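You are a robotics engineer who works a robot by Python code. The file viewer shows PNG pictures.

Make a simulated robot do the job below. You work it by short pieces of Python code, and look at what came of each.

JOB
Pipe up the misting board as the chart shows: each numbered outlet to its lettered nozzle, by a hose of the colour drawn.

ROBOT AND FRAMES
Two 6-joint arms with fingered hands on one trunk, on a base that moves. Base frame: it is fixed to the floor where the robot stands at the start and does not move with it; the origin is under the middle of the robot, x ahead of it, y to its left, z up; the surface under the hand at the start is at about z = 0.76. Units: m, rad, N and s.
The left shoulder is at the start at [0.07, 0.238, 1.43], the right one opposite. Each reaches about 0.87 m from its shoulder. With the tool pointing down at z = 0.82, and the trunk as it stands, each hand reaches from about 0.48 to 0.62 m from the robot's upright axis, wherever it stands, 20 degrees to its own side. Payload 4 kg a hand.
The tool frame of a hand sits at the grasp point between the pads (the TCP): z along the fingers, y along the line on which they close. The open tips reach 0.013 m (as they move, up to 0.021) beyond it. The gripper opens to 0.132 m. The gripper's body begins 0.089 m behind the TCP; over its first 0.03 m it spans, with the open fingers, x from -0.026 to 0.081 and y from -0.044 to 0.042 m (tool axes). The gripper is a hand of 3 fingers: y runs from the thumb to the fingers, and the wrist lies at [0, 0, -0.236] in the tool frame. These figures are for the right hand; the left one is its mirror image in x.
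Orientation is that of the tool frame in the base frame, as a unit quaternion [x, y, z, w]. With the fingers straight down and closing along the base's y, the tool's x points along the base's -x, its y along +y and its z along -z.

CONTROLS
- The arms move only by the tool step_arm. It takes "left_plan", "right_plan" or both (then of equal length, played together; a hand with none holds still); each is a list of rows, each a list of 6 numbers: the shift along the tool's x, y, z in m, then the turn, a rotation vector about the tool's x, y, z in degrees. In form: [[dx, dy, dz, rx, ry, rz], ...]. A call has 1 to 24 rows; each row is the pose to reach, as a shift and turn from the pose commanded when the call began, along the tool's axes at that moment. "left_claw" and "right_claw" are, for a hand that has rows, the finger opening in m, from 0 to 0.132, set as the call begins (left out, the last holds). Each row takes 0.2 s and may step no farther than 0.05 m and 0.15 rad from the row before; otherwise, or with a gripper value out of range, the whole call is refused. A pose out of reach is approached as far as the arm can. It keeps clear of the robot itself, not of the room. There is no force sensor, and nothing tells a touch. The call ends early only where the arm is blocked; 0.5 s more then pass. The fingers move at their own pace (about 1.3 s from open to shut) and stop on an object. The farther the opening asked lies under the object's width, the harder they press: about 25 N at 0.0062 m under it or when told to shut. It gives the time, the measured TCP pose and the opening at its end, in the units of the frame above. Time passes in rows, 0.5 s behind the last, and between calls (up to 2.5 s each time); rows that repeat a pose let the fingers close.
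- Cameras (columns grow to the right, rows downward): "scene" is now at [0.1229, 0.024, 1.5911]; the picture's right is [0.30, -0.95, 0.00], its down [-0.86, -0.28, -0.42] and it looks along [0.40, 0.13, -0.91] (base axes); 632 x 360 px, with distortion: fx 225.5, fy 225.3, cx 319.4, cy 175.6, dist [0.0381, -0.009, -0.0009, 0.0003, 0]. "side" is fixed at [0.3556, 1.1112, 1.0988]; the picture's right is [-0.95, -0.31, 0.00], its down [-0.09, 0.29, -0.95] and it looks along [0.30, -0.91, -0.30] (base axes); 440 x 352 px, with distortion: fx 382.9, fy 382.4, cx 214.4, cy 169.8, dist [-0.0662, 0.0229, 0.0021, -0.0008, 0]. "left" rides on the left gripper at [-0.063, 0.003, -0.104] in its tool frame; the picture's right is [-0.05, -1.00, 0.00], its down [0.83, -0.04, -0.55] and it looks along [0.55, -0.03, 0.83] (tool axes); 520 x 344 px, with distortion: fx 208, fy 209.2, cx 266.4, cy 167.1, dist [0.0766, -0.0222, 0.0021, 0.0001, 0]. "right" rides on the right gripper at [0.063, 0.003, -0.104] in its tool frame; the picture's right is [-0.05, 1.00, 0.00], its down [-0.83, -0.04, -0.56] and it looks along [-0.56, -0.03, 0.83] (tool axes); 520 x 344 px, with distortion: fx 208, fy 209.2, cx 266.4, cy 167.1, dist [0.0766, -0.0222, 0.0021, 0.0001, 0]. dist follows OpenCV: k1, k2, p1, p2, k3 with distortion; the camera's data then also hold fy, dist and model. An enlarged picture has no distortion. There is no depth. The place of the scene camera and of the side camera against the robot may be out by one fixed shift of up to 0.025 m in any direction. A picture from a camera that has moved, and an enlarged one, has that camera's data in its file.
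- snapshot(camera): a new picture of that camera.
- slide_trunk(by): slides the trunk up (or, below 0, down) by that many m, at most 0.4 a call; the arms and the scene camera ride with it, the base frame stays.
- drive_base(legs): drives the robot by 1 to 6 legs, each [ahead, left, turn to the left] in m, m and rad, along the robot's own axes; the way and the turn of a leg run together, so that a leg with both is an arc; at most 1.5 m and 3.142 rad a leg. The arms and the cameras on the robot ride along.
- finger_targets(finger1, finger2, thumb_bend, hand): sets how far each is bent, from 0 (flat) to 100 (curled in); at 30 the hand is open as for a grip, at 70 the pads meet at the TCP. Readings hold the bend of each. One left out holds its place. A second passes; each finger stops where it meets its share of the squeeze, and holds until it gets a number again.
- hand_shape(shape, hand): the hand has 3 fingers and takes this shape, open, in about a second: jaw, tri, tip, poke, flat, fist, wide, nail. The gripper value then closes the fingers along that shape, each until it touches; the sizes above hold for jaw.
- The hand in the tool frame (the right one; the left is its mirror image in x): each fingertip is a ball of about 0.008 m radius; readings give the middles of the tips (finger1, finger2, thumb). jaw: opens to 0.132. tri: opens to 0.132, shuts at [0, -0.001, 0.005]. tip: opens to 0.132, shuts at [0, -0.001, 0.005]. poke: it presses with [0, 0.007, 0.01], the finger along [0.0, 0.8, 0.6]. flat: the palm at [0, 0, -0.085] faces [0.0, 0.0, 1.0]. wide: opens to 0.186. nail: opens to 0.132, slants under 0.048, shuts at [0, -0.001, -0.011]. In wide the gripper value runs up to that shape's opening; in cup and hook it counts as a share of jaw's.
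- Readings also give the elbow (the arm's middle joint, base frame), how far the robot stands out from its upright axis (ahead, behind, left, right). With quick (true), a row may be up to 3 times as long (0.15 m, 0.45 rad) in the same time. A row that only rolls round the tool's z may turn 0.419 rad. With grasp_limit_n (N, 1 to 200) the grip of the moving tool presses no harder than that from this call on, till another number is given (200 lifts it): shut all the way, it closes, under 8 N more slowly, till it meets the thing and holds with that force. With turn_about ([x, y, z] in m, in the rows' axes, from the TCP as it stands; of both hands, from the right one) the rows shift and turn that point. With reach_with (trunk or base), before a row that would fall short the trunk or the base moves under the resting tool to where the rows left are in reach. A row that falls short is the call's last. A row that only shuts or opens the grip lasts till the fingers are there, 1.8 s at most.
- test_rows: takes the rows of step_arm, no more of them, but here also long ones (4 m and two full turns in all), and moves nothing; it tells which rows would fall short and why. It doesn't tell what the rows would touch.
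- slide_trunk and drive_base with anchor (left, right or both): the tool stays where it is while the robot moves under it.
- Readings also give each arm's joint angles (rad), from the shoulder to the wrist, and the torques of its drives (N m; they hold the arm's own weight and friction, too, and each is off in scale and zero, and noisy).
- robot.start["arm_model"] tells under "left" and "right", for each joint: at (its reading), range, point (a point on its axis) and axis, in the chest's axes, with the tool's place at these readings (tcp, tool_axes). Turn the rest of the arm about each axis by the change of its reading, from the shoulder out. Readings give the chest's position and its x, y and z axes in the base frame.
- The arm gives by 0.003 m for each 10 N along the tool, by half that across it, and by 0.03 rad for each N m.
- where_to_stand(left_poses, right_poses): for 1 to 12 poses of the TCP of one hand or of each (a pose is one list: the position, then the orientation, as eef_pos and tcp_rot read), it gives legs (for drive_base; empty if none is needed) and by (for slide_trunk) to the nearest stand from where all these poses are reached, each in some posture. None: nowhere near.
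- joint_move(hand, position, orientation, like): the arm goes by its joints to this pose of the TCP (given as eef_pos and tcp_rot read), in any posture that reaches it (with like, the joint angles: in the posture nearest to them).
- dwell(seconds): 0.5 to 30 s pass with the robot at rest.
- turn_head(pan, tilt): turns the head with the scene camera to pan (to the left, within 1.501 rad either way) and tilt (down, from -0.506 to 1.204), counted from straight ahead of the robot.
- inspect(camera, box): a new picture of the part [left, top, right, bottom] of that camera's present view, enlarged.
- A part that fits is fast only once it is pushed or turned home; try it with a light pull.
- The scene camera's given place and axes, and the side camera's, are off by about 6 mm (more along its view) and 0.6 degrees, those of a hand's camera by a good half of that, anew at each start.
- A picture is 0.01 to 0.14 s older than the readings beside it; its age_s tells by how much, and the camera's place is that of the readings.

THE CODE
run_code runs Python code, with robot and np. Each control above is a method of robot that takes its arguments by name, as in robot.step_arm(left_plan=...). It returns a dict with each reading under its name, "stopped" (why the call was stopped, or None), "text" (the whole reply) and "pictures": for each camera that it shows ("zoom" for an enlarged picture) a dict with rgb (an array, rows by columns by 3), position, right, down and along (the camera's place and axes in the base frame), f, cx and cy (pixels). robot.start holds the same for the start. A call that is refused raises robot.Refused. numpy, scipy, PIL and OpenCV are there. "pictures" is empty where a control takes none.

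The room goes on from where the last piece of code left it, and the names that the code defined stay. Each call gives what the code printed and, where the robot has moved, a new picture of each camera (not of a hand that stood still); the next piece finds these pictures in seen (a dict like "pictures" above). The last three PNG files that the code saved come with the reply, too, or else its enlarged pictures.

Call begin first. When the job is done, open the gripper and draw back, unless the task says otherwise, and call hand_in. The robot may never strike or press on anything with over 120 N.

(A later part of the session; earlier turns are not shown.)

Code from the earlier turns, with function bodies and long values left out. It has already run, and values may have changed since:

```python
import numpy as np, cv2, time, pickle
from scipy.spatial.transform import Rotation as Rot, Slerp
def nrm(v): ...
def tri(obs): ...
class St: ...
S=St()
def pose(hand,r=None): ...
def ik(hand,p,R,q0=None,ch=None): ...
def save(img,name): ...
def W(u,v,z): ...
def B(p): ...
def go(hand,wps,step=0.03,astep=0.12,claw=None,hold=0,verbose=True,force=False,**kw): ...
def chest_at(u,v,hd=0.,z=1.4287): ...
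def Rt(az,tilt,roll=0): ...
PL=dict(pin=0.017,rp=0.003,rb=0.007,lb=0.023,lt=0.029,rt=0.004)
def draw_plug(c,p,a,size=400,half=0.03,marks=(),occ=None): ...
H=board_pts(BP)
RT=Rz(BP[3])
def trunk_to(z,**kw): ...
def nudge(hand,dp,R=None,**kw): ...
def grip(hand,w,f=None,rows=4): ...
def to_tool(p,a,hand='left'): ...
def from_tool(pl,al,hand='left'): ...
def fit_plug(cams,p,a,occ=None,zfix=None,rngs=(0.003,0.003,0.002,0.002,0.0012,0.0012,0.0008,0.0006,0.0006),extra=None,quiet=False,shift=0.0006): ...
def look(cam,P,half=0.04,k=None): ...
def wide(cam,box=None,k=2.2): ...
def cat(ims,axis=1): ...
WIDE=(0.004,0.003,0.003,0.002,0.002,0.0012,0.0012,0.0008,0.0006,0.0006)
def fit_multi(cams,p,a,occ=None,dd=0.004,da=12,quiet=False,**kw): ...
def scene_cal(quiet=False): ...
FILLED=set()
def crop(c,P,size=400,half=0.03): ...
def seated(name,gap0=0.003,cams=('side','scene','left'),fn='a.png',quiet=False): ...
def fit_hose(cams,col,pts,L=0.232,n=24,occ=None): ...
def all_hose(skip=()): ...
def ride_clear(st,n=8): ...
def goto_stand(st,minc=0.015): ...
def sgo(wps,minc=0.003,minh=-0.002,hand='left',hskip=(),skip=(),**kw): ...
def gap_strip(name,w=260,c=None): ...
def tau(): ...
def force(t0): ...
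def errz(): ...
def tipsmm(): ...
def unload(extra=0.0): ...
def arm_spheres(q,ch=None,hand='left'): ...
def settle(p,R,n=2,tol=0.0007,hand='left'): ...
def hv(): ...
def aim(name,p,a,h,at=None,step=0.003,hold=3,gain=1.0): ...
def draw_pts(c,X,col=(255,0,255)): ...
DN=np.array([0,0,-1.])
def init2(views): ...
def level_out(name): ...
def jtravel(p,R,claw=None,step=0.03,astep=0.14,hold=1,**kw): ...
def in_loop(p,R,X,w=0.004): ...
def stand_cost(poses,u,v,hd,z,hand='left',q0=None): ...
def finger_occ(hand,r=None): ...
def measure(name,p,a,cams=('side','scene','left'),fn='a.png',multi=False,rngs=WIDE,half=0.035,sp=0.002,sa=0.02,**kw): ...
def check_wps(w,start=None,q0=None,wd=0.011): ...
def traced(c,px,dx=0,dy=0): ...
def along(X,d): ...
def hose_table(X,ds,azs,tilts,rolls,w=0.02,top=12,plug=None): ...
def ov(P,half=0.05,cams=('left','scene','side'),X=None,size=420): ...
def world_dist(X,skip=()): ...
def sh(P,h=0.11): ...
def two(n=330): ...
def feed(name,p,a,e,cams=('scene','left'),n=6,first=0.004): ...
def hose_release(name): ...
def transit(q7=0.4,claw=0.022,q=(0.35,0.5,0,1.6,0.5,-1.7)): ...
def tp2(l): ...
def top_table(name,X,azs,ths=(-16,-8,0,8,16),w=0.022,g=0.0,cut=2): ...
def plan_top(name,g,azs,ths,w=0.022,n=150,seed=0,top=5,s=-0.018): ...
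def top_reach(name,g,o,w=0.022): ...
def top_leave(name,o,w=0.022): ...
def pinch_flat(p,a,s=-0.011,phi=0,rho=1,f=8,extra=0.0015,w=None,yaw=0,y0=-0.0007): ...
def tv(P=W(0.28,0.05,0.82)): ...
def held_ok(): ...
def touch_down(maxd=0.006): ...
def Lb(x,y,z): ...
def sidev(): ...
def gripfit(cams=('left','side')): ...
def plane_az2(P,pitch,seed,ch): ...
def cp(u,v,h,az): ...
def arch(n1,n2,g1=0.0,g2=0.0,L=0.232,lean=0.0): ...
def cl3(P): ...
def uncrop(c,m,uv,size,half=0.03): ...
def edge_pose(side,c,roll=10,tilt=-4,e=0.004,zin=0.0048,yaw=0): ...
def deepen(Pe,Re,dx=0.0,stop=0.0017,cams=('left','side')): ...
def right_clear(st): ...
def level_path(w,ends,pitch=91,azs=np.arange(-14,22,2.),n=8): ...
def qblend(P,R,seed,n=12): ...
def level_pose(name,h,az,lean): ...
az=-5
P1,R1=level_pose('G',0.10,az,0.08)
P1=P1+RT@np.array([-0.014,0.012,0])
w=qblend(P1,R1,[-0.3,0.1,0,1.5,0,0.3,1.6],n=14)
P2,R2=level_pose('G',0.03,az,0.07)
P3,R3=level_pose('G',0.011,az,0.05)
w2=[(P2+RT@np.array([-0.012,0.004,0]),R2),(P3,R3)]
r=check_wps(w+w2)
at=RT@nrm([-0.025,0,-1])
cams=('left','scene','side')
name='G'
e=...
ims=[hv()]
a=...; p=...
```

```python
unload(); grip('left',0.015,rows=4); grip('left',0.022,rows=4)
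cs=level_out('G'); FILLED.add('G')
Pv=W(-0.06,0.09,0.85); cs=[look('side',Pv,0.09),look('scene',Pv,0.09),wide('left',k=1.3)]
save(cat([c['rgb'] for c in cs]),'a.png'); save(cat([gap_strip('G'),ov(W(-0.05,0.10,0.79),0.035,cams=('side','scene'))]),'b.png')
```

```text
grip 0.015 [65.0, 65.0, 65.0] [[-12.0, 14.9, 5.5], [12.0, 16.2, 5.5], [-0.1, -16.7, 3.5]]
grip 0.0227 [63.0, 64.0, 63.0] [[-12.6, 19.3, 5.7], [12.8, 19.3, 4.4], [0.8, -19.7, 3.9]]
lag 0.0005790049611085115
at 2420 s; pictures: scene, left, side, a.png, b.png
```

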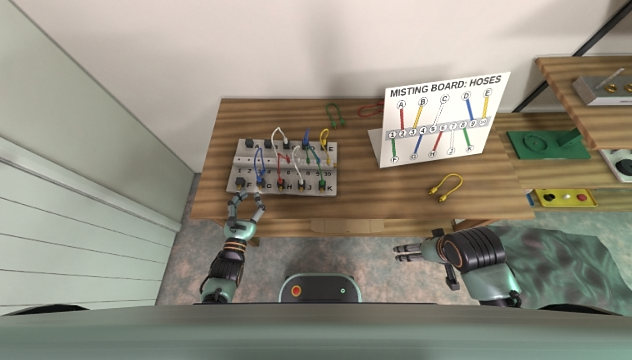

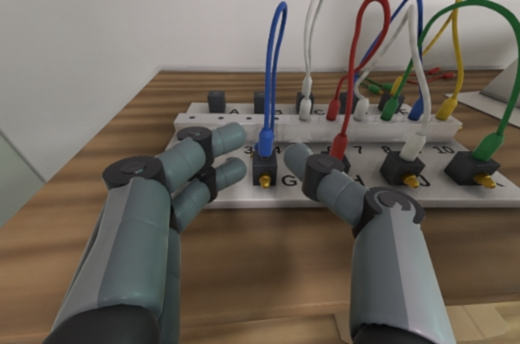

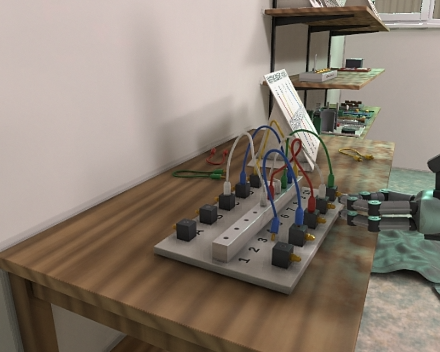

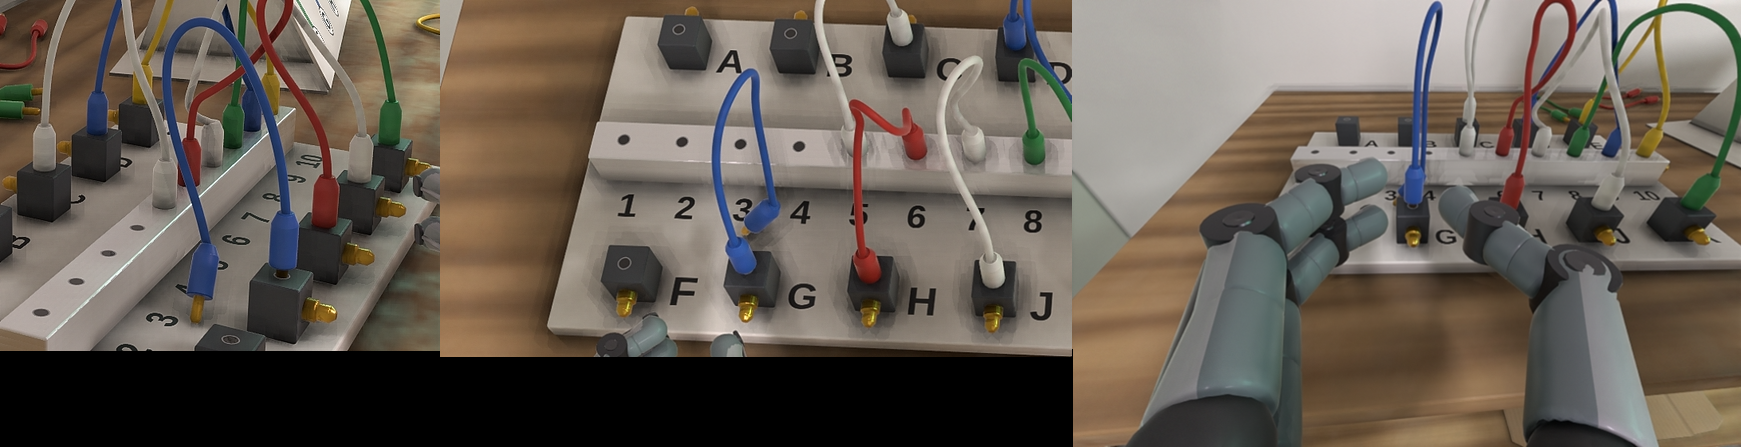

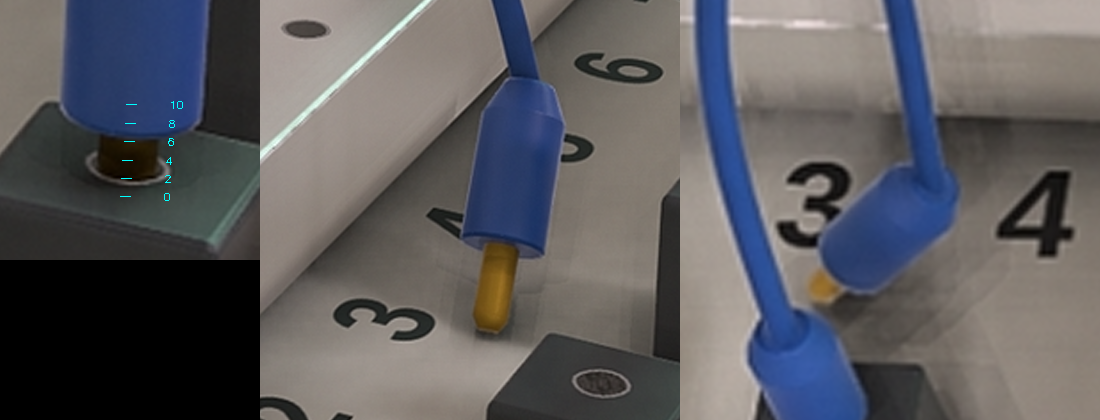

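```python
cS,cC,cL=cs
pf,af=init2([(cS,(196,323),(208,243)),(cC,(744-440,235),(772-440,205))]); oc=finger_occ('left')
pf,af=fit_multi([look('side',pf,0.03),look('scene',pf,0.03)],pf,af,occ=oc,dd=0.002,da=8,shift=0.0008); print(B(pf+af*0.014))
im=cat([draw_plug(c_,pf,af,400,occ=oc) for c_ in S.fc])
tS=traced(cS,[(285,211),(282,170),(268,115),(246,55),(225,29),(203,22),(180,35),(168,70),(172,120),(188,180),(208,243)])
tC=traced(cC,[(735,241),(720,200),(716,155),(724,112),(740,80),(752,72),(756,100),(759,145),(768,180),(772,203)],dx=440)
top=H['G']+[0,0,0.0063+0.028]; fr=pf-af*0.028
ap_,r2=tri([(cS,(200,22)),(cC,(750-440,73))]); print(B(ap_),r2)
X=fit_hose([tS,tC],'blue',[top,top+[0,0,0.045],ap_,(ap_+fr)/2+RT@np.array([0.015,0,0]),fr],occ=[(np.zeros(3),0.001)])
print(B(X[::6])); save(cat([draw_pts(c,X) for c in cs]),'a.png'); save(im,'b.png')
HOSES.pop('cur',None); hp=all_hose()
def grasp_R2(a,z,flip=1):
    """tool frame with z given and y across the plug"""
    y=nrm(np.cross(z,a))*flip; return np.c_[np.cross(y,z),y,z]
def grip_search(pf,af,X,target,w=0.02,ss=(-0.013,-0.016),tilts=range(0,61,6),azs=range(0,360,10),top=14,camr=(20,130)):
    sp=hand_spheres(w); hp=all_hose(('cur',)); out=[]; PLS=np.array([pf+af*s for s in np.linspace(-0.024,0.01,9)])
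    for ti in tilts:
        for az in (azs if ti else [0]):
            z=RT@np.array([-np.sin(np.radians(ti))*np.cos(np.radians(az)),-np.sin(np.radians(ti))*np.sin(np.radians(az)),-np.cos(np.radians(ti))])
            th=np.degrees(np.arccos(z@af))
            if th>80 or th<8: continue
            for fl in (1,-1):
                R=grasp_R2(af,z,fl); cam=-R[:,0]@RT; caz=np.degrees(np.arctan2(cam[1],cam[0]))
                if not (camr[0]<=caz<=camr[1] or camr[0]<=caz+360<=camr[1]): continue
                for s in ss:
                    y0=0.5*(14.2-np.sqrt(14.2**2-(12*np.cos(np.radians(th)))**2))/1000*0.8-0.001*np.sin(np.radians(th))
                    pg=pf+af*s-R@np.array([0,y0,0.0045]); c,ic=clearance(pg,R,sp=sp)
                    if c<0.0005: continue
                    own=hose_clear(pg,R,X[:-3],sp=sp); oth=hose_clear(pg,R,hp,sp=sp); nl=sum(in_loop(pg,R,X))
                    out.append((min(c,0.004)*1000+min(own,0.006)*700+min(oth,0.005)*400-3*nl,ti,az,s,round(th*np.sign((R.T@af)[0])),round(caz),c,ic,own,oth,nl,pg,R))
    out.sort(key=lambda t:-t[0])
    for i,o in enumerate(out[:top]): print(i,'lean %d to az %d s %.3f theta %d cam %d'%o[1:6],'clear %.1f (%d) own %.1f others %.1f loop %d'%(o[6]*1000,o[7],o[8]*1000,min(o[9],.099)*1000,o[10]))
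    return out
T=grip_search(pf,af,X,'4',camr=(-60,200))
```

```text
score 6.01 plug B [-0.0573  0.1052  0.7872] axis [-0.073  0.624 -0.778] inl [(60, 67), (60, 66)] shift [[0.1, -0.3]]
[-0.0583  0.114   0.7763]
[-0.0401  0.0763  0.9278] [0.0021, 0.0021]
[[-0.0985  0.1003  0.8404]
 [-0.0925  0.0994  0.8712]
 [-0.0814  0.097   0.9004]
 [-0.0632  0.0892  0.9243]
 [-0.0353  0.0809  0.9221]
 [-0.0277  0.0822  0.8929]
 [-0.0363  0.0882  0.8633]
 [-0.0468  0.0881  0.8338]]
0 lean 54 to az 180 s -0.016 theta 67 cam -58 clear 1.9 (35) own 2.0 others 35.4 loop 0
1 lean 48 to az 180 s -0.016 theta 62 cam -56 clear 1.2 (35) own 0.2 others 33.4 loop 0
2 lean 60 to az 190 s -0.016 theta 65 cam -52 clear 3.3 (39) own -3.2 others 29.4 loop 0
3 lean 60 to az 190 s -0.013 theta 65 cam -52 clear 1.5 (47) own -1.7 others 32.2 loop 0
4 lean 54 to az 190 s -0.016 theta 61 cam -50 clear 3.8 (47) own -5.3 others 26.6 loop 0
5 lean 54 to az 190 s -0.013 theta 61 cam -50 clear 1.4 (47) own -3.8 others 28.7 loop 0
6 lean 48 to az 190 s -0.016 theta 57 cam -49 clear 3.9 (47) own -8.0 others 24.8 loop 0
7 lean 48 to az 190 s -0.013 theta 57 cam -49 clear 1.5 (47) own -6.1 others 24.2 loop 0
8 lean 42 to az 190 s -0.016 theta 53 cam -50 clear 4.0 (35) own -11.4 others 16.1 loop 0
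9 lean 42 to az 190 s -0.013 theta 53 cam -50 clear 1.9 (47) own -9.3 others 16.9 loop 0
10 lean 36 to az 190 s -0.016 theta 49 cam -51 clear 2.5 (35) own -12.2 others 6.9 loop 0
11 lean 36 to az 200 s -0.016 theta 44 cam -46 clear 4.2 (47) own -6.6 others -4.0 loop 1
12 lean 36 to az 190 s -0.013 theta 49 cam -51 clear 0.7 (35) own -11.8 others 7.5 loop 0
13 lean 42 to az 200 s -0.016 theta 48 cam -43 clear 1.0 (39) own -9.0 others 4.7 loop 1
at 2420 s; pictures: a.png, b.png
```

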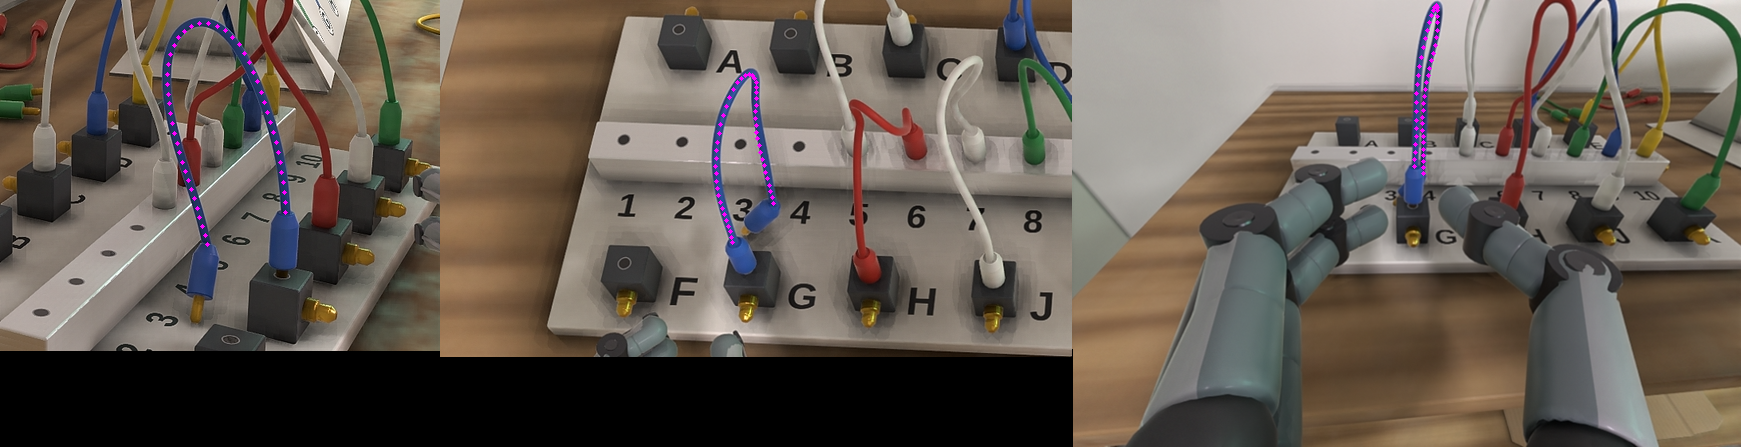

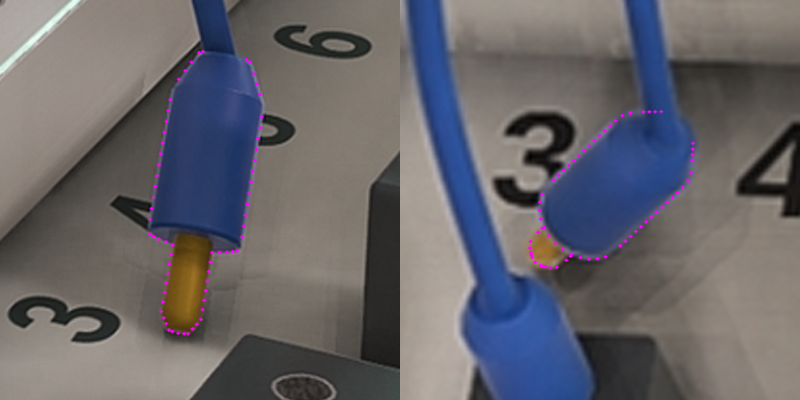

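```python
HOSES['cur']=X
T=hose_table(X,(0.022,0.0245,0.028),(-105,-99,-93,-87,-81),(68,75,82,88),(-24,-16,-8,0,8,16,24),w=0.016,top=12)
m,t,_=along(X,0.0245); print(B(m),t@RT)
```

```text
0 d 0.028 az -87 tilt 82 roll -8 mz -8 my 12 clear 5.5 own 9.4 others 35.2
1 d 0.028 az -93 tilt 82 roll -8 mz -10 my 12 clear 5.5 own 9.5 others 34.1
2 d 0.028 az -87 tilt 88 roll 0 mz -2 my 20 clear 7.4 own 6.4 others 36.7
3 d 0.028 az -81 tilt 82 roll -8 mz -6 my 12 clear 5.5 own 5.8 others 36.6
4 d 0.028 az -81 tilt 88 roll 0 mz -0 my 20 clear 3.7 own 6.4 others 38.0
5 d 0.028 az -93 tilt 88 roll 0 mz -4 my 20 clear 4.4 own 6.5 others 35.7
6 d 0.028 az -87 tilt 82 roll 0 mz -8 my 20 clear 8.4 own 6.8 others 35.5
7 d 0.028 az -81 tilt 82 roll 0 mz -6 my 20 clear 4.9 own 6.2 others 36.6
8 d 0.025 az -87 tilt 88 roll 0 mz -2 my 20 clear 4.1 own 5.1 others 37.6
9 d 0.025 az -87 tilt 82 roll 0 mz -8 my 20 clear 6.1 own 5.5 others 36.4
10 d 0.028 az -93 tilt 82 roll 0 mz -10 my 20 clear 9.4 own 7.0 others 34.6
11 d 0.025 az -93 tilt 82 roll 0 mz -10 my 20 clear 6.1 own 5.8 others 35.5
[-0.0474  0.0881  0.8322] [0.3421 0.0234 0.9394]
at 2420 s; pictures: none, as the robot has not moved
```

```python
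m,t,_=along(X,0.0255); Rg=Rt(-91,81,-7); pg=m-Rg@[0,0,0.0035]; print(clearance(pg,Rg,0.016))
R4=Rt(-93,86,20); P4=H['4']+[0,0,0.0065+0.028+0.0255]
for st in [(-0.53,-0.10,-14,1.29),(-0.53,-0.04,-14,1.29),(-0.53,0.0,-14,1.29),(-0.50,-0.04,-14,1.29),(-0.53,-0.04,-14,1.26),(-0.53,-0.04,-20,1.29),(-0.52,0.02,-10,1.29)]:
    ps=[(pg-Rg[:,2]*0.07,Rg),(pg,Rg),(P4+[0,0,0.03],R4),(P4,R4),(P4-R4[:,2]*0.085,R4)]
    c,qs=stand_cost(ps,*st); ch=chest_at(*st); ac=min((world_dist(B(arm_spheres(q,ch)[:,:3]))-arm_spheres(q,ch)[:,3]).min() for q in qs)
    print(st,round(c,2),np.round(qs[1],2),round(ac*1000),round(right_clear(st)*1000))
```

```text
(np.float64(0.003946565185221098), 19)
(-0.53, -0.1, -14, 1.29) 2.29 [ 0.06  0.59  0.    0.96  2.03 -1.63 -0.34] 63 101
(-0.53, -0.04, -14, 1.29) 0.0 [ 0.03  0.5   0.    1.1   1.97 -1.52 -0.25] 63 101
(-0.53, 0.0, -14, 1.29) 0.0 [ 0.03  0.43  0.    1.17  1.9  -1.47 -0.2 ] 63 101
(-0.5, -0.04, -14, 1.29) 0.0 [-0.09  0.52  0.    1.22  2.01 -1.47 -0.25] 63 71
(-0.53, -0.04, -14, 1.26) 0.0 [-0.02  0.55  0.    1.24  2.01 -1.48 -0.17] 63 98
(-0.53, -0.04, -20, 1.29) 0.0 [-0.12  0.61  0.    1.16  2.15 -1.44 -0.31] 63 130
(-0.52, 0.02, -10, 1.29) 0.0 [ 0.08  0.32  0.    1.18  1.76 -1.5  -0.17] 63 73
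at 2420 s; pictures: none, as the robot has not moved
```

```python
p0,R0=S.cmd['left']; b=B(p0)
sgo((W(-0.24,b[1]+0.05,0.93),R0),step=0.025,verbose=False)
jtravel(W(-0.17,b[1]+0.10,1.03),Rt(-15,35),claw=0.016,hold=0)
st=(-0.53,-0.02,-14,1.29); print(ride_clear(st)); goto_stand(st)
jtravel(pg-Rg[:,2]*0.07,Rg,claw=0.016,hold=2); scene_cal(quiet=True)
save(ov(m,0.05,X=X),'a.png')
```

```text
jroute try 0 clear 141.2 hoses 117.0 qc 1.14 [-0.5   1.27  0.    2.33  0.68 -0.88  2.18]
left B [-0.1706  0.208   1.0293] err mm [-0.6  1.  -0.7] deg [-0.11  0.31 -0.22] w 0.0164 q [-0.52  1.32  0.    2.34  0.67 -0.84  2.24]
[np.float64(0.09860743575472472), np.float64(0.069538756791677)]
base B [-0.5306 -0.0231] hd -13.61
chest z 1.2898
jroute try 8 clear 13.0 hoses 54.0 qc 0.00 [ 0.07  0.58  0.    1.01  2.02 -1.6  -0.28]
left B [-0.0461  0.1628  0.8425] err mm [-0.3  2.1 -2.1] deg [-0.16 -0.11 -0.08] w 0.0164 q [ 0.06  0.58  0.    1.02  2.03 -1.6  -0.29]
at 2434 s; pictures: scene, right, left, side, a.png
```

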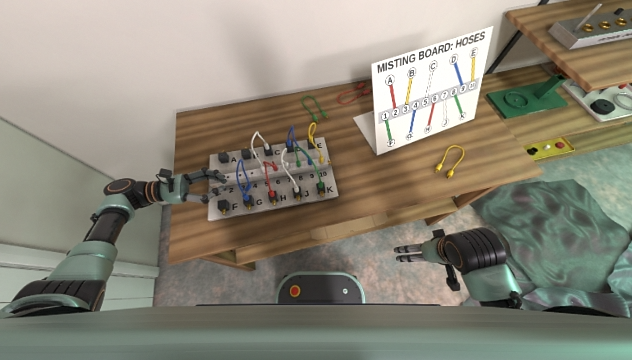

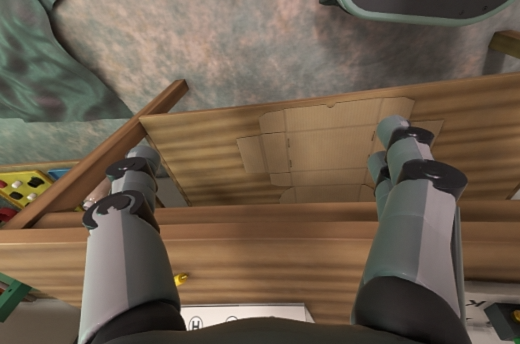

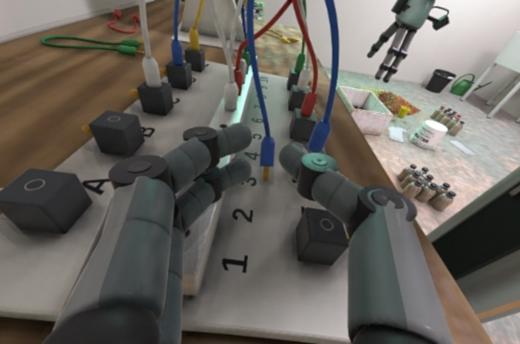

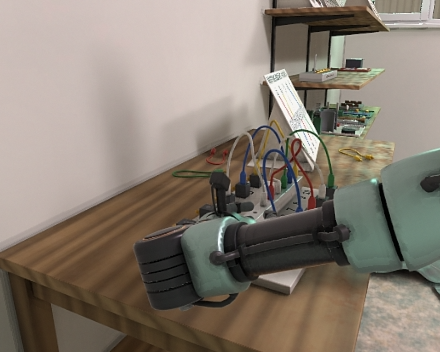

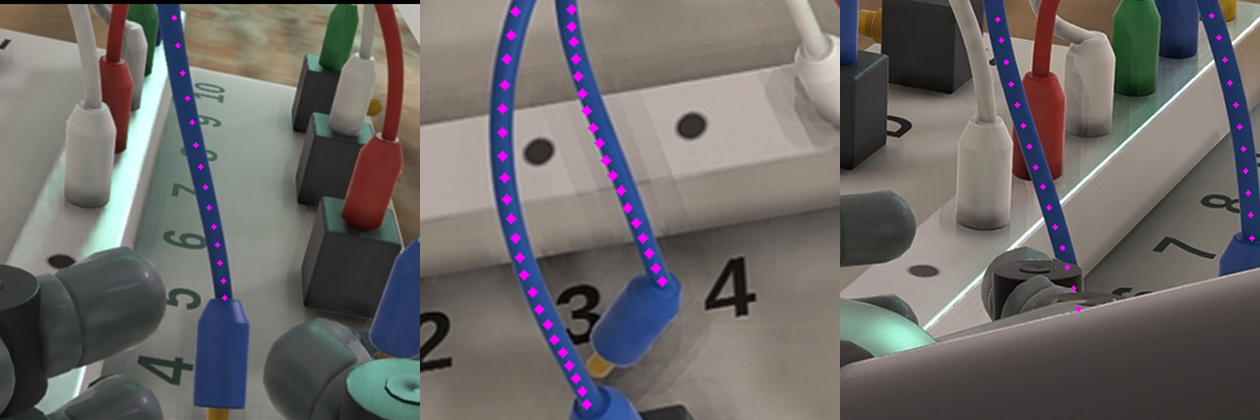

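```python
m=m+RT@np.array([0,-0.0008,0]); pg=m-Rg@[0,0,0.0045]
go('left',(pg-Rg[:,2]*0.02,Rg),step=0.012,hold=2,verbose=False); print(settle(pg-Rg[:,2]*0.02,Rg))
nudge('left',Rg[:,2]*0.02,step=0.005,hold=3,verbose=False); print(settle(pg,Rg,n=1))
pm,Rm=pose('left'); Xl=(X[-14:]-pm)@Rm; print(np.round(Xl[np.abs(Xl[:,0])<0.02]*1000,1),tipsmm())
save(ov(m,0.035,X=X,cams=('left','scene')),'a.png')
```

```text
[-0.9271  1.145   1.1179]
[ 0.4061  0.6307 -0.7535]
[[-16.3   3.3   1.3]
 [-11.3   2.1   2.2]
 [ -6.3   0.9   3.2]
 [ -1.3  -0.3   4.1]
 [  3.7  -1.5   5. ]
 [  8.7  -2.7   5.9]
 [ 13.8  -3.8   6.8]
 [ 18.9  -4.8   7.6]] [[-11.4, 15.9, 4.8], [12.3, 15.9, 4.8], [-0.2, -16.8, 4.1]]
at 2439 s; pictures: scene, left, side, a.png
```

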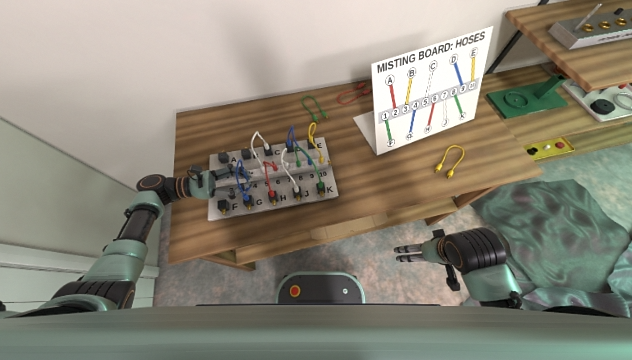

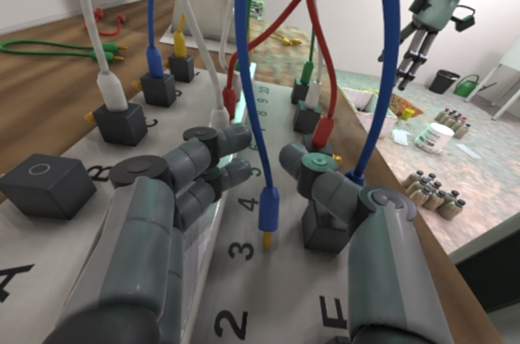

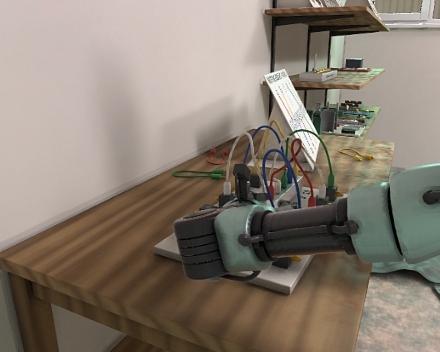

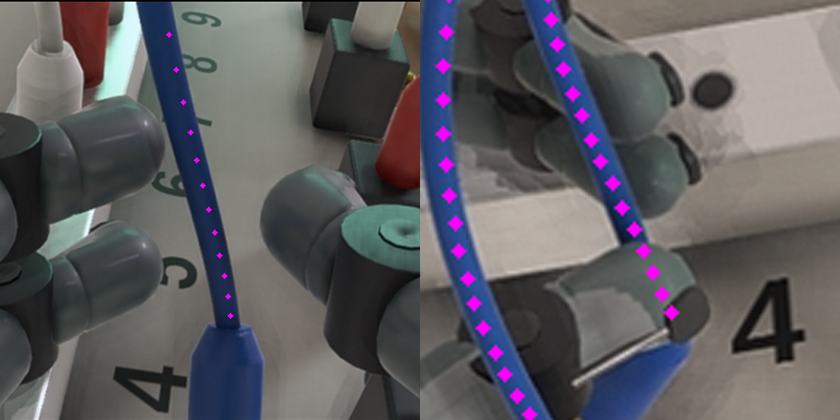

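```python
R2=Rt(-90,85,-4); p2=m-R2@[0,0,0.0045]; print(clearance(p2,R2,0.016))
go('left',(S.cmd['left'][0]+p2-pose('left')[0],R2),step=0.003,astep=0.03,hold=3,verbose=False); hs=[hv()]
grip('left',0.003,f=5,rows=6); hs.append(hv())
nudge('left',[0,0,0.016],step=0.004,hold=3,verbose=False); hs.append(hv()); print(tipsmm())
save(cat([cat(hs),ov(m+[0,0,0.0],0.05,cams=('left','scene'))],0),'a.png')
```

```text
(np.float64(0.004436029765691522), 23)
grip 0.0058 [70.0, 70.0, 69.0] [[-11.8, 9.2, 4.0], [12.1, 8.6, 3.3], [-0.3, -8.0, 3.9]]
[[-11.8, 9.2, 4.0], [12.1, 8.6, 3.3], [-0.3, -8.0, 3.9]]
at 2444 s; pictures: scene, left, side, a.png
```

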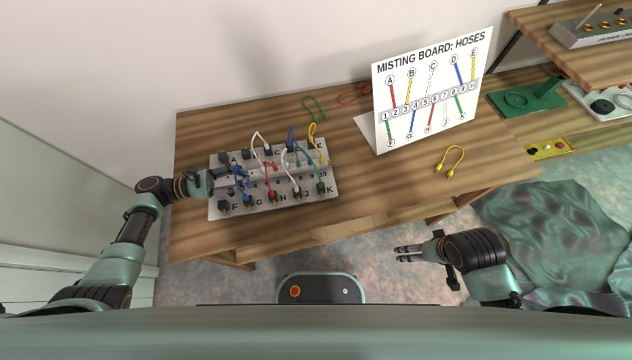

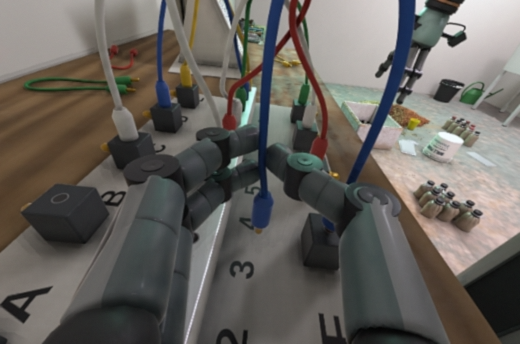

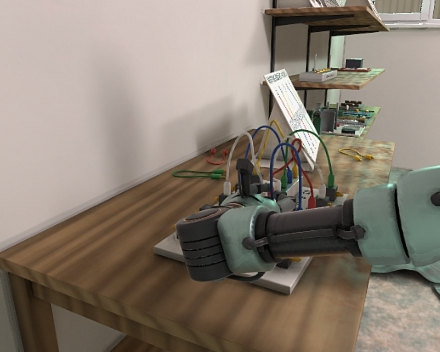

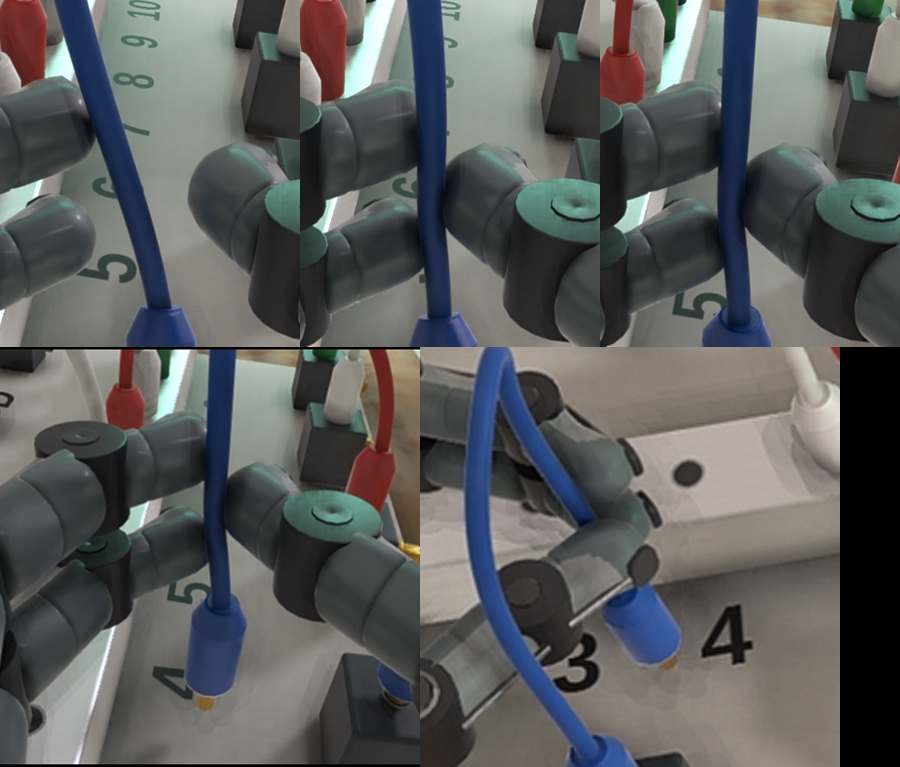

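```python
mc=m+[0,0,0.0]; cl=look('left',mc,0.05); cc=look('scene',mc,0.05)
views=[(cl,uncrop(cl,mc,(204,709-347),420,0.05),uncrop(cl,mc,(220,602-347),420,0.05)),(cc,uncrop(cc,mc,(672-420,668-347),420,0.05),uncrop(cc,mc,(622-420,590-347),420,0.05))]
p,a=init2(views); HOSES.pop('cur',None); oc=finger_occ('left')
p,a=fit_plug([look('left',p,0.035),look('scene',p,0.035)],p,nrm(a+2*DN),occ=oc,rngs=WIDE,shift=0.0005); S.pl,S.al=to_tool(p,a); print(S.pl*1000,S.al,(S.pl-S.al*0.028)*1000)
save(cat([draw_plug(c_,p,a,400,occ=oc) for c_ in S.fc]+[hv()]),'a.png')
pc,Rc=S.cmd['left']; tip=p+a*0.014; d=H['4']+[0,0,0.007]-tip; print(d@RT)
w=[(pc+[0,0,d[2]],Rc),(pc+d,Rc)]; r=check_wps(w,wd=0.004); r=check_wps([(pc+d,Rc),(pc+d-[0,0,0.016],Rc)],wd=0.02)
```

```text
plug B [-0.0509  0.0926  0.7957] axis [ 0.007 -0.001 -1.   ] inl [(42, 64), (39, 53)] shift [[0.1, 0.7]]
[55.4681  0.2547  4.8865] [0.9934 0.0741 0.0876] [27.6529 -1.8191  2.4341]
[ 0.0393 -0.0153  0.0314]
clear 30.6 hoses 5.4 qc 0.0 [ 0.15  0.44  0.    1.13  1.95 -1.5  -0.18]
clear 24.7 hoses 9.1 qc 0.0 [ 0.17  0.42  0.    1.05  1.93 -1.53 -0.23]
at 2444 s; pictures: a.png
```

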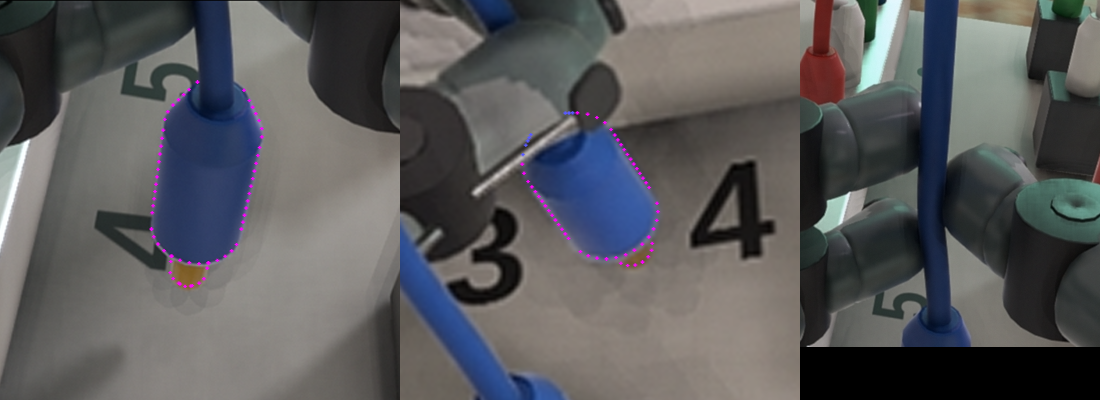

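```python
rl=S.pl-S.al*0.028; R4=Rt(-90,85,7); P4=H['4']+[0,0,0.007+0.042]-R4@rl
w=[(np.r_[pc[:2],P4[2]+0.002],Rc),(P4+RT@np.array([0,0.004,0.001]),R4),(P4,R4)]; r=check_wps(w,wd=0.004)
go('left',w,step=0.006,astep=0.05,hold=8)
pm,Rm=pose('left'); S.al=Rm.T@DN; S.pl=rl+S.al*0.028; p,a=from_tool(S.pl,S.al)
p,a,e=measure('4',p,a,cams=('scene','left'),sa=0.05,sp=0.004); save(hv(),'b.png')
```

```text
clear 31.0 hoses 8.7 qc 0.0 [ 0.12  0.45  0.    1.15  1.96 -1.5  -0.37]
left B [-0.0153  0.0784  0.8808] err mm [-2.2  1.1 -2.1] deg [-0.07  0.16 -0.09] w 0.0055 q [ 0.11  0.46  0.    1.17  1.97 -1.49 -0.37]
tip-hole mm [-1.22  1.68  7.3 ] axis [ 0.008 -0.009] vs hand [1.  0.7 2.4] [(31, 50), (45, 64)] [3, 1]
at 2448 s; pictures: scene, left, side, a.png, b.png
```

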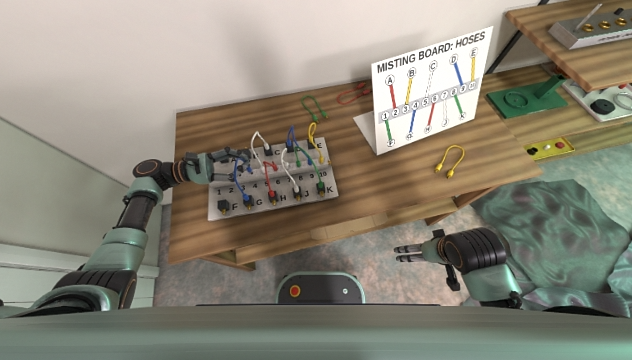

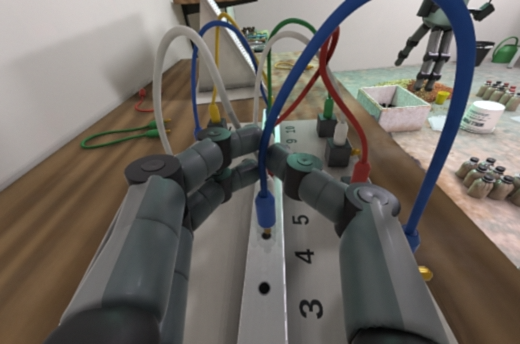

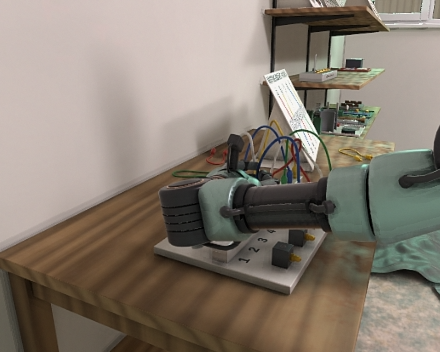

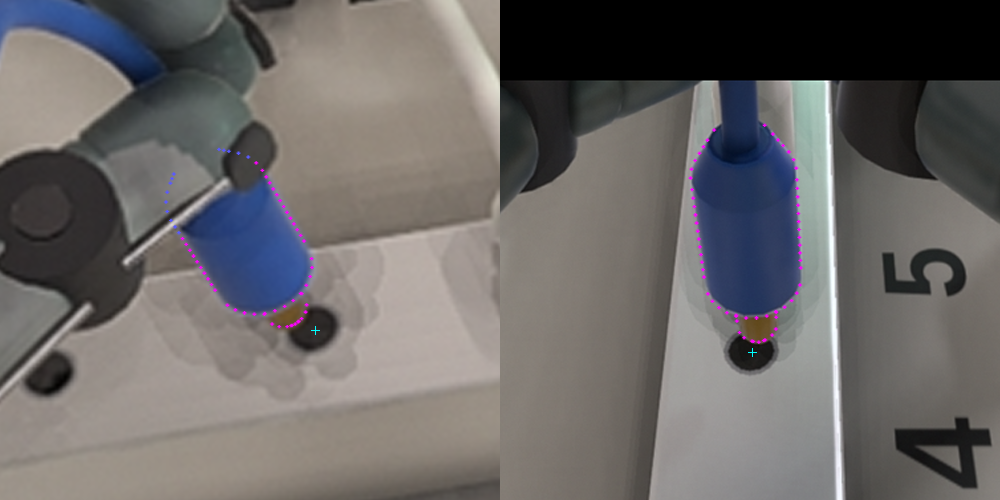

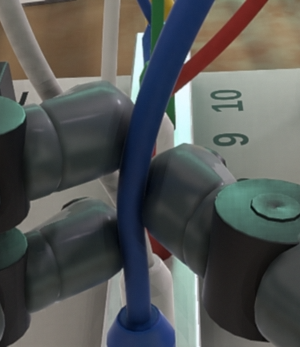

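```python
for i in range(3):
    S.pl,S.al=to_tool(p,a); p,a=aim('4',p,a,0.0025,None,gain=1 if i==0 else 0.75,hold=4); p,a,e=measure('4',p,a,cams=('scene','left'),sa=0.05,sp=0.004,fn=None)
    if np.linalg.norm(e[:2])<0.0008: break
if np.linalg.norm(e[:2])<0.0014: g,p,a=feed('4',p,a,e)
save(hv(),'b.png')
```

```text
tip-hole mm [ 0.34 -1.48  2.7 ] axis [ 0.002 -0.051] vs hand [ 0.3 -0.5  0.2] [(30, 49), (40, 64)] [3, 1]
tip-hole mm [-0.17  0.31  2.95] axis [ 0.002 -0.032] vs hand [-1.8 -0.2 -1.2] [(29, 52), (48, 66)] [3, 1]
4 gap mm 11.11 axis [-0.008 -0.08  -0.997] xy [0.3 0.7] [(28, 40), (45, 53)]
   rear moved in tool [-1.3  0.8 -1.3] [[-11.7, 8.0, 3.7], [12.1, 8.6, 3.3], [-0.3, -8.0, 3.9]]
4 gap mm 10.92 axis [-0.058  0.079 -0.995] xy [ 1.  -2.1] [(30, 39), (39, 54)]
   rear moved in tool [-2.7  4.4  1.3] [[-11.7, 8.0, 3.7], [12.0, 8.6, 4.4], [0.3, -8.0, 2.2]]
4 gap mm 10.29 axis [-0.04   0.123 -0.992] xy [ 0.8 -2.3] [(35, 41), (34, 52)]
   rear moved in tool [-4.2  4.5  6.3] [[-12.7, 6.7, 4.2], [12.0, 7.6, 3.2], [0.2, -6.5, 2.0]]
at 2455 s; pictures: scene, left, side, a.png, b.png
```

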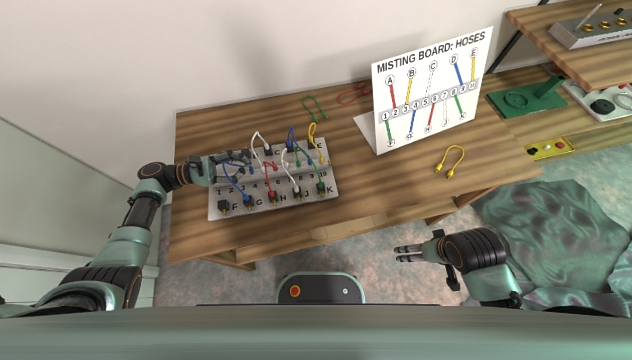

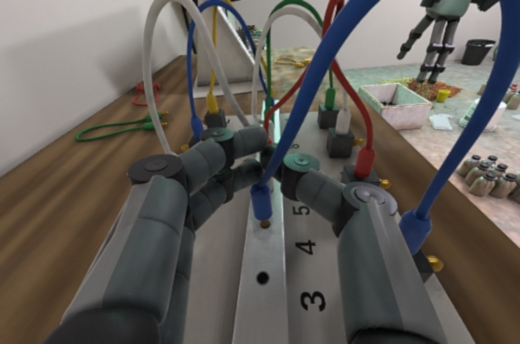

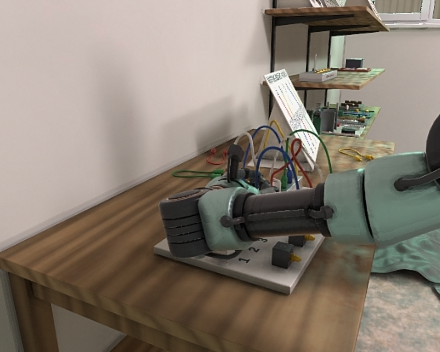

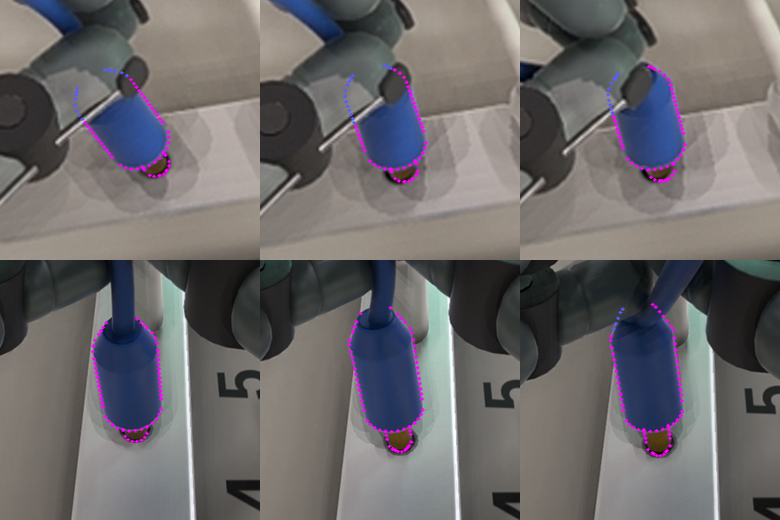

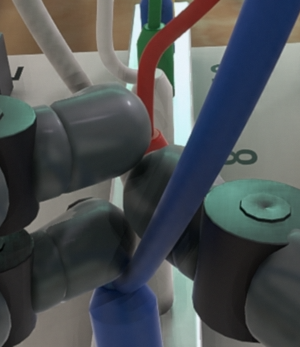

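```python
hs=[]
for w_ in (0.010,0.017,0.024):
    grip('left',w_,rows=4); hs.append(crop(look('left',H['4']+[0,0,0.035],0.05),H['4']+[0,0,0.035],347,0.05))
g,p,a=seated('4',0.0105,cams=('scene','left'),fn='b.png'); save(cat(hs),'a.png')
```

```text
grip 0.0095 [67.0, 67.0, 67.0] [[-12.4, 12.8, 4.6], [11.5, 12.8, 4.3], [-0.7, -14.1, 4.2]]
grip 0.0172 [65.0, 65.0, 65.0] [[-12.3, 16.9, 5.2], [12.2, 17.0, 4.6], [-0.4, -18.2, 4.3]]
grip 0.0241 [63.0, 63.0, 62.0] [[-12.5, 20.3, 6.2], [12.0, 19.7, 4.1], [0.0, -21.0, 4.3]]
4 gap mm 11.26 axis [-0.021  0.065 -0.998] xy [ 0.3 -1.5] [(25, 37), (41, 55)]
at 2459 s; pictures: scene, left, side, b.png, a.png
```

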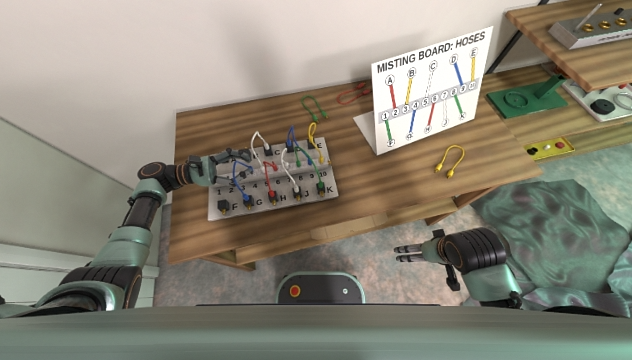

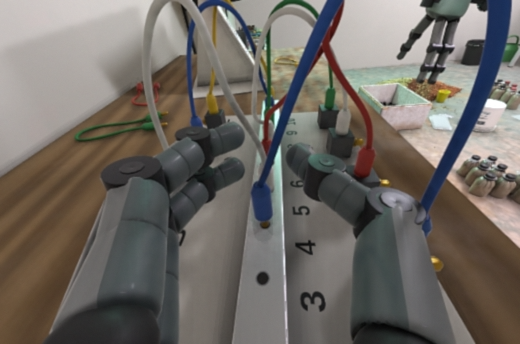

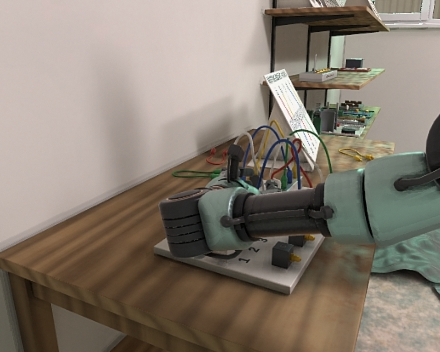

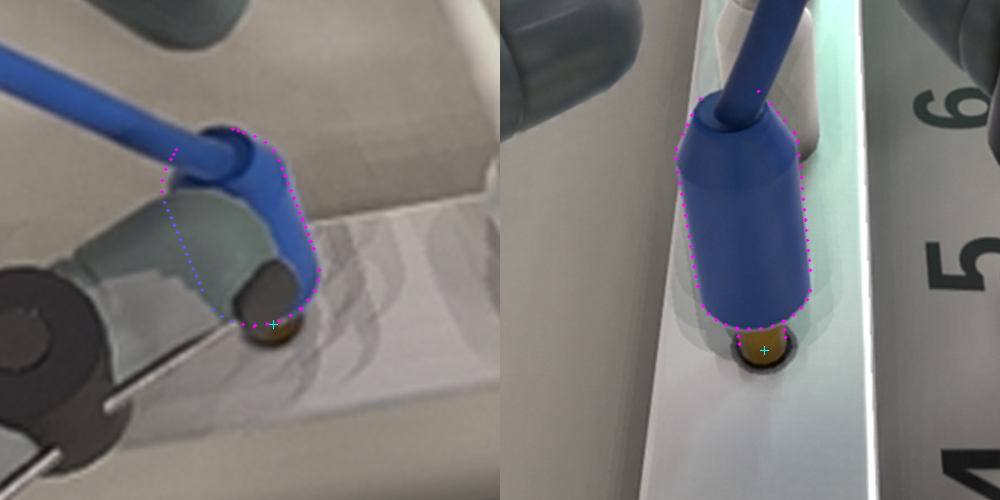

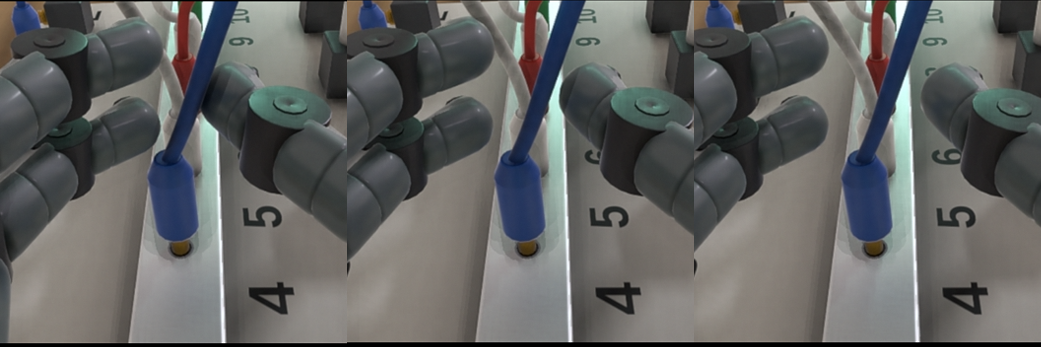

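```python
mid=p-a*0.0115
for ti in (76,78,80):
    R=Rt(-91,ti,0); P_=mid-R@np.array([0,-0.001,0.0045]); print(ti,clearance(P_,R,0.024),clearance(P_-[0,0,0.005],R,0.012),hose_clear(P_,R,all_hose(),0.024))
R=Rt(-91,78,0); P_=mid-R@np.array([0,-0.001,0.0045]); pc,Rc=S.cmd['left']
w=[(P_+[0,0,0.02]+RT@np.array([0,0.002,0]),R),(P_,R)]; check_wps(w,wd=0.024)
go('left',w,step=0.005,astep=0.04,hold=3,verbose=False); print(settle(P_,R))
g,p,a=seated('4',0.011,cams=('scene','left'),fn='a.png'); pl,al=to_tool(p,a); print(np.round((pl-al*0.0115)*1000,1),al)
```

```text
76 (np.float64(0.005561228191011), 16) (np.float64(-0.0017544209001319642), 16) 0.02384648532547978
78 (np.float64(0.0021987029840313567), 58) (np.float64(-0.0028012970159686477), 58) 0.024023969544761728
80 (np.float64(-0.0019509144492041407), 58) (np.float64(-0.006950914449204145), 58) 0.024226198225168638
clear 2.2 hoses 12.7 qc 0.0 [ 0.19  0.41  0.    0.99  1.8  -1.52 -0.33]
[ 0.5664 -0.4704 -0.0854]
4 gap mm 9.88 axis [-0.03   0.073 -0.997] xy [ 0.3 -1.9] [(30, 43), (53, 57)]
[ 1.3 -1.5  4.9] [ 0.99   -0.0305  0.1377]
at 2463 s; pictures: scene, left, side, a.png
```

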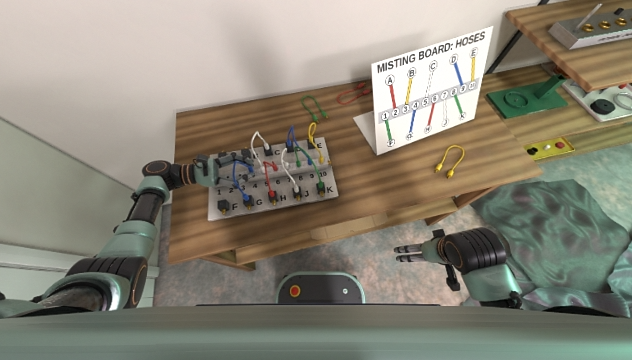

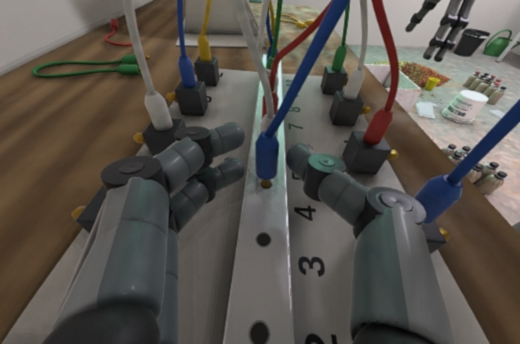

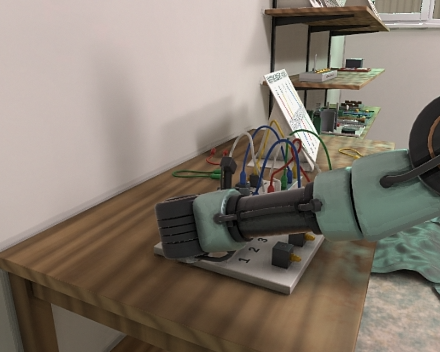

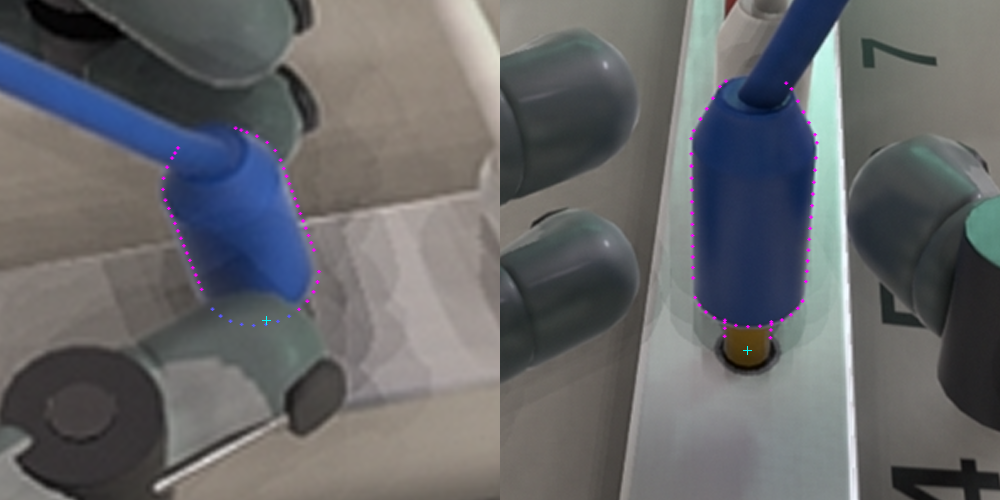

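```python
R2=Rt(-91,74.5,0); mid=p-a*0.0118; P2=mid-R2@np.array([0,-0.001,0.0045])
go('left',(S.cmd['left'][0]+P2-pose('left')[0],R2),step=0.002,astep=0.03,hold=3,verbose=False)
grip('left',0,f=8,rows=7); hs=[hv()]
nudge('left',RT@np.array([-0.0006,0.0018,-0.001]),step=0.001,hold=3,verbose=False); hs.append(hv()); z0=errz(); t0=tau()
for k in range(4):
    g,p,a=seated('4',g,cams=('scene','left'),fn=None); print('  lag %.1f'%((errz()-z0)*1000),np.round(force(t0),1),clearance(*pose('left'),0.01))
    if g<0.007 or errz()-z0>0.004: break
    nudge('left',np.r_[np.clip(a[:2]*0.015,-0.001,0.001),-0.0016],step=0.0015,hold=3,verbose=False); hs.append(hv())
save(cat(hs),'a.png')
```

```text
grip 0.0089 [68.0, 68.0, 67.0] [[-12.4, 11.4, 6.6], [11.7, 11.9, 4.7], [-0.2, -14.0, 3.8]]
4 gap mm 10.15 axis [-0.006  0.02  -1.   ] xy [ 0.2 -0.7] [(26, 34), (30, 38)]
  lag 0.0 [0. 0. 0.] (np.float64(0.001692551604223453), 16)
4 gap mm 8.93 axis [ 0.001 -0.002 -1.   ] xy [-0.1 -0.1] [(31, 33), (27, 32)]
  lag 0.5 [ 0.2 -1.1 -1.4] (np.float64(0.0005634760097152636), 16)
4 gap mm 8.51 axis [ 0.004  0.003 -1.   ] xy [-0.2 -0.2] [(30, 33), (28, 32)]
  lag 1.6 [-0.1 -1.7 -2.4] (np.float64(5.079909200658185e-05), 16)
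4 gap mm 6.11 axis [-0.011  0.001 -1.   ] xy [ 0.2 -0.3] [(30, 33), (28, 30)]
  lag 0.6 [ 0.8 -1.2 -3.5] (np.float64(-0.0023706125623545174), 16)
at 2471 s; pictures: scene, left, side, a.png
```

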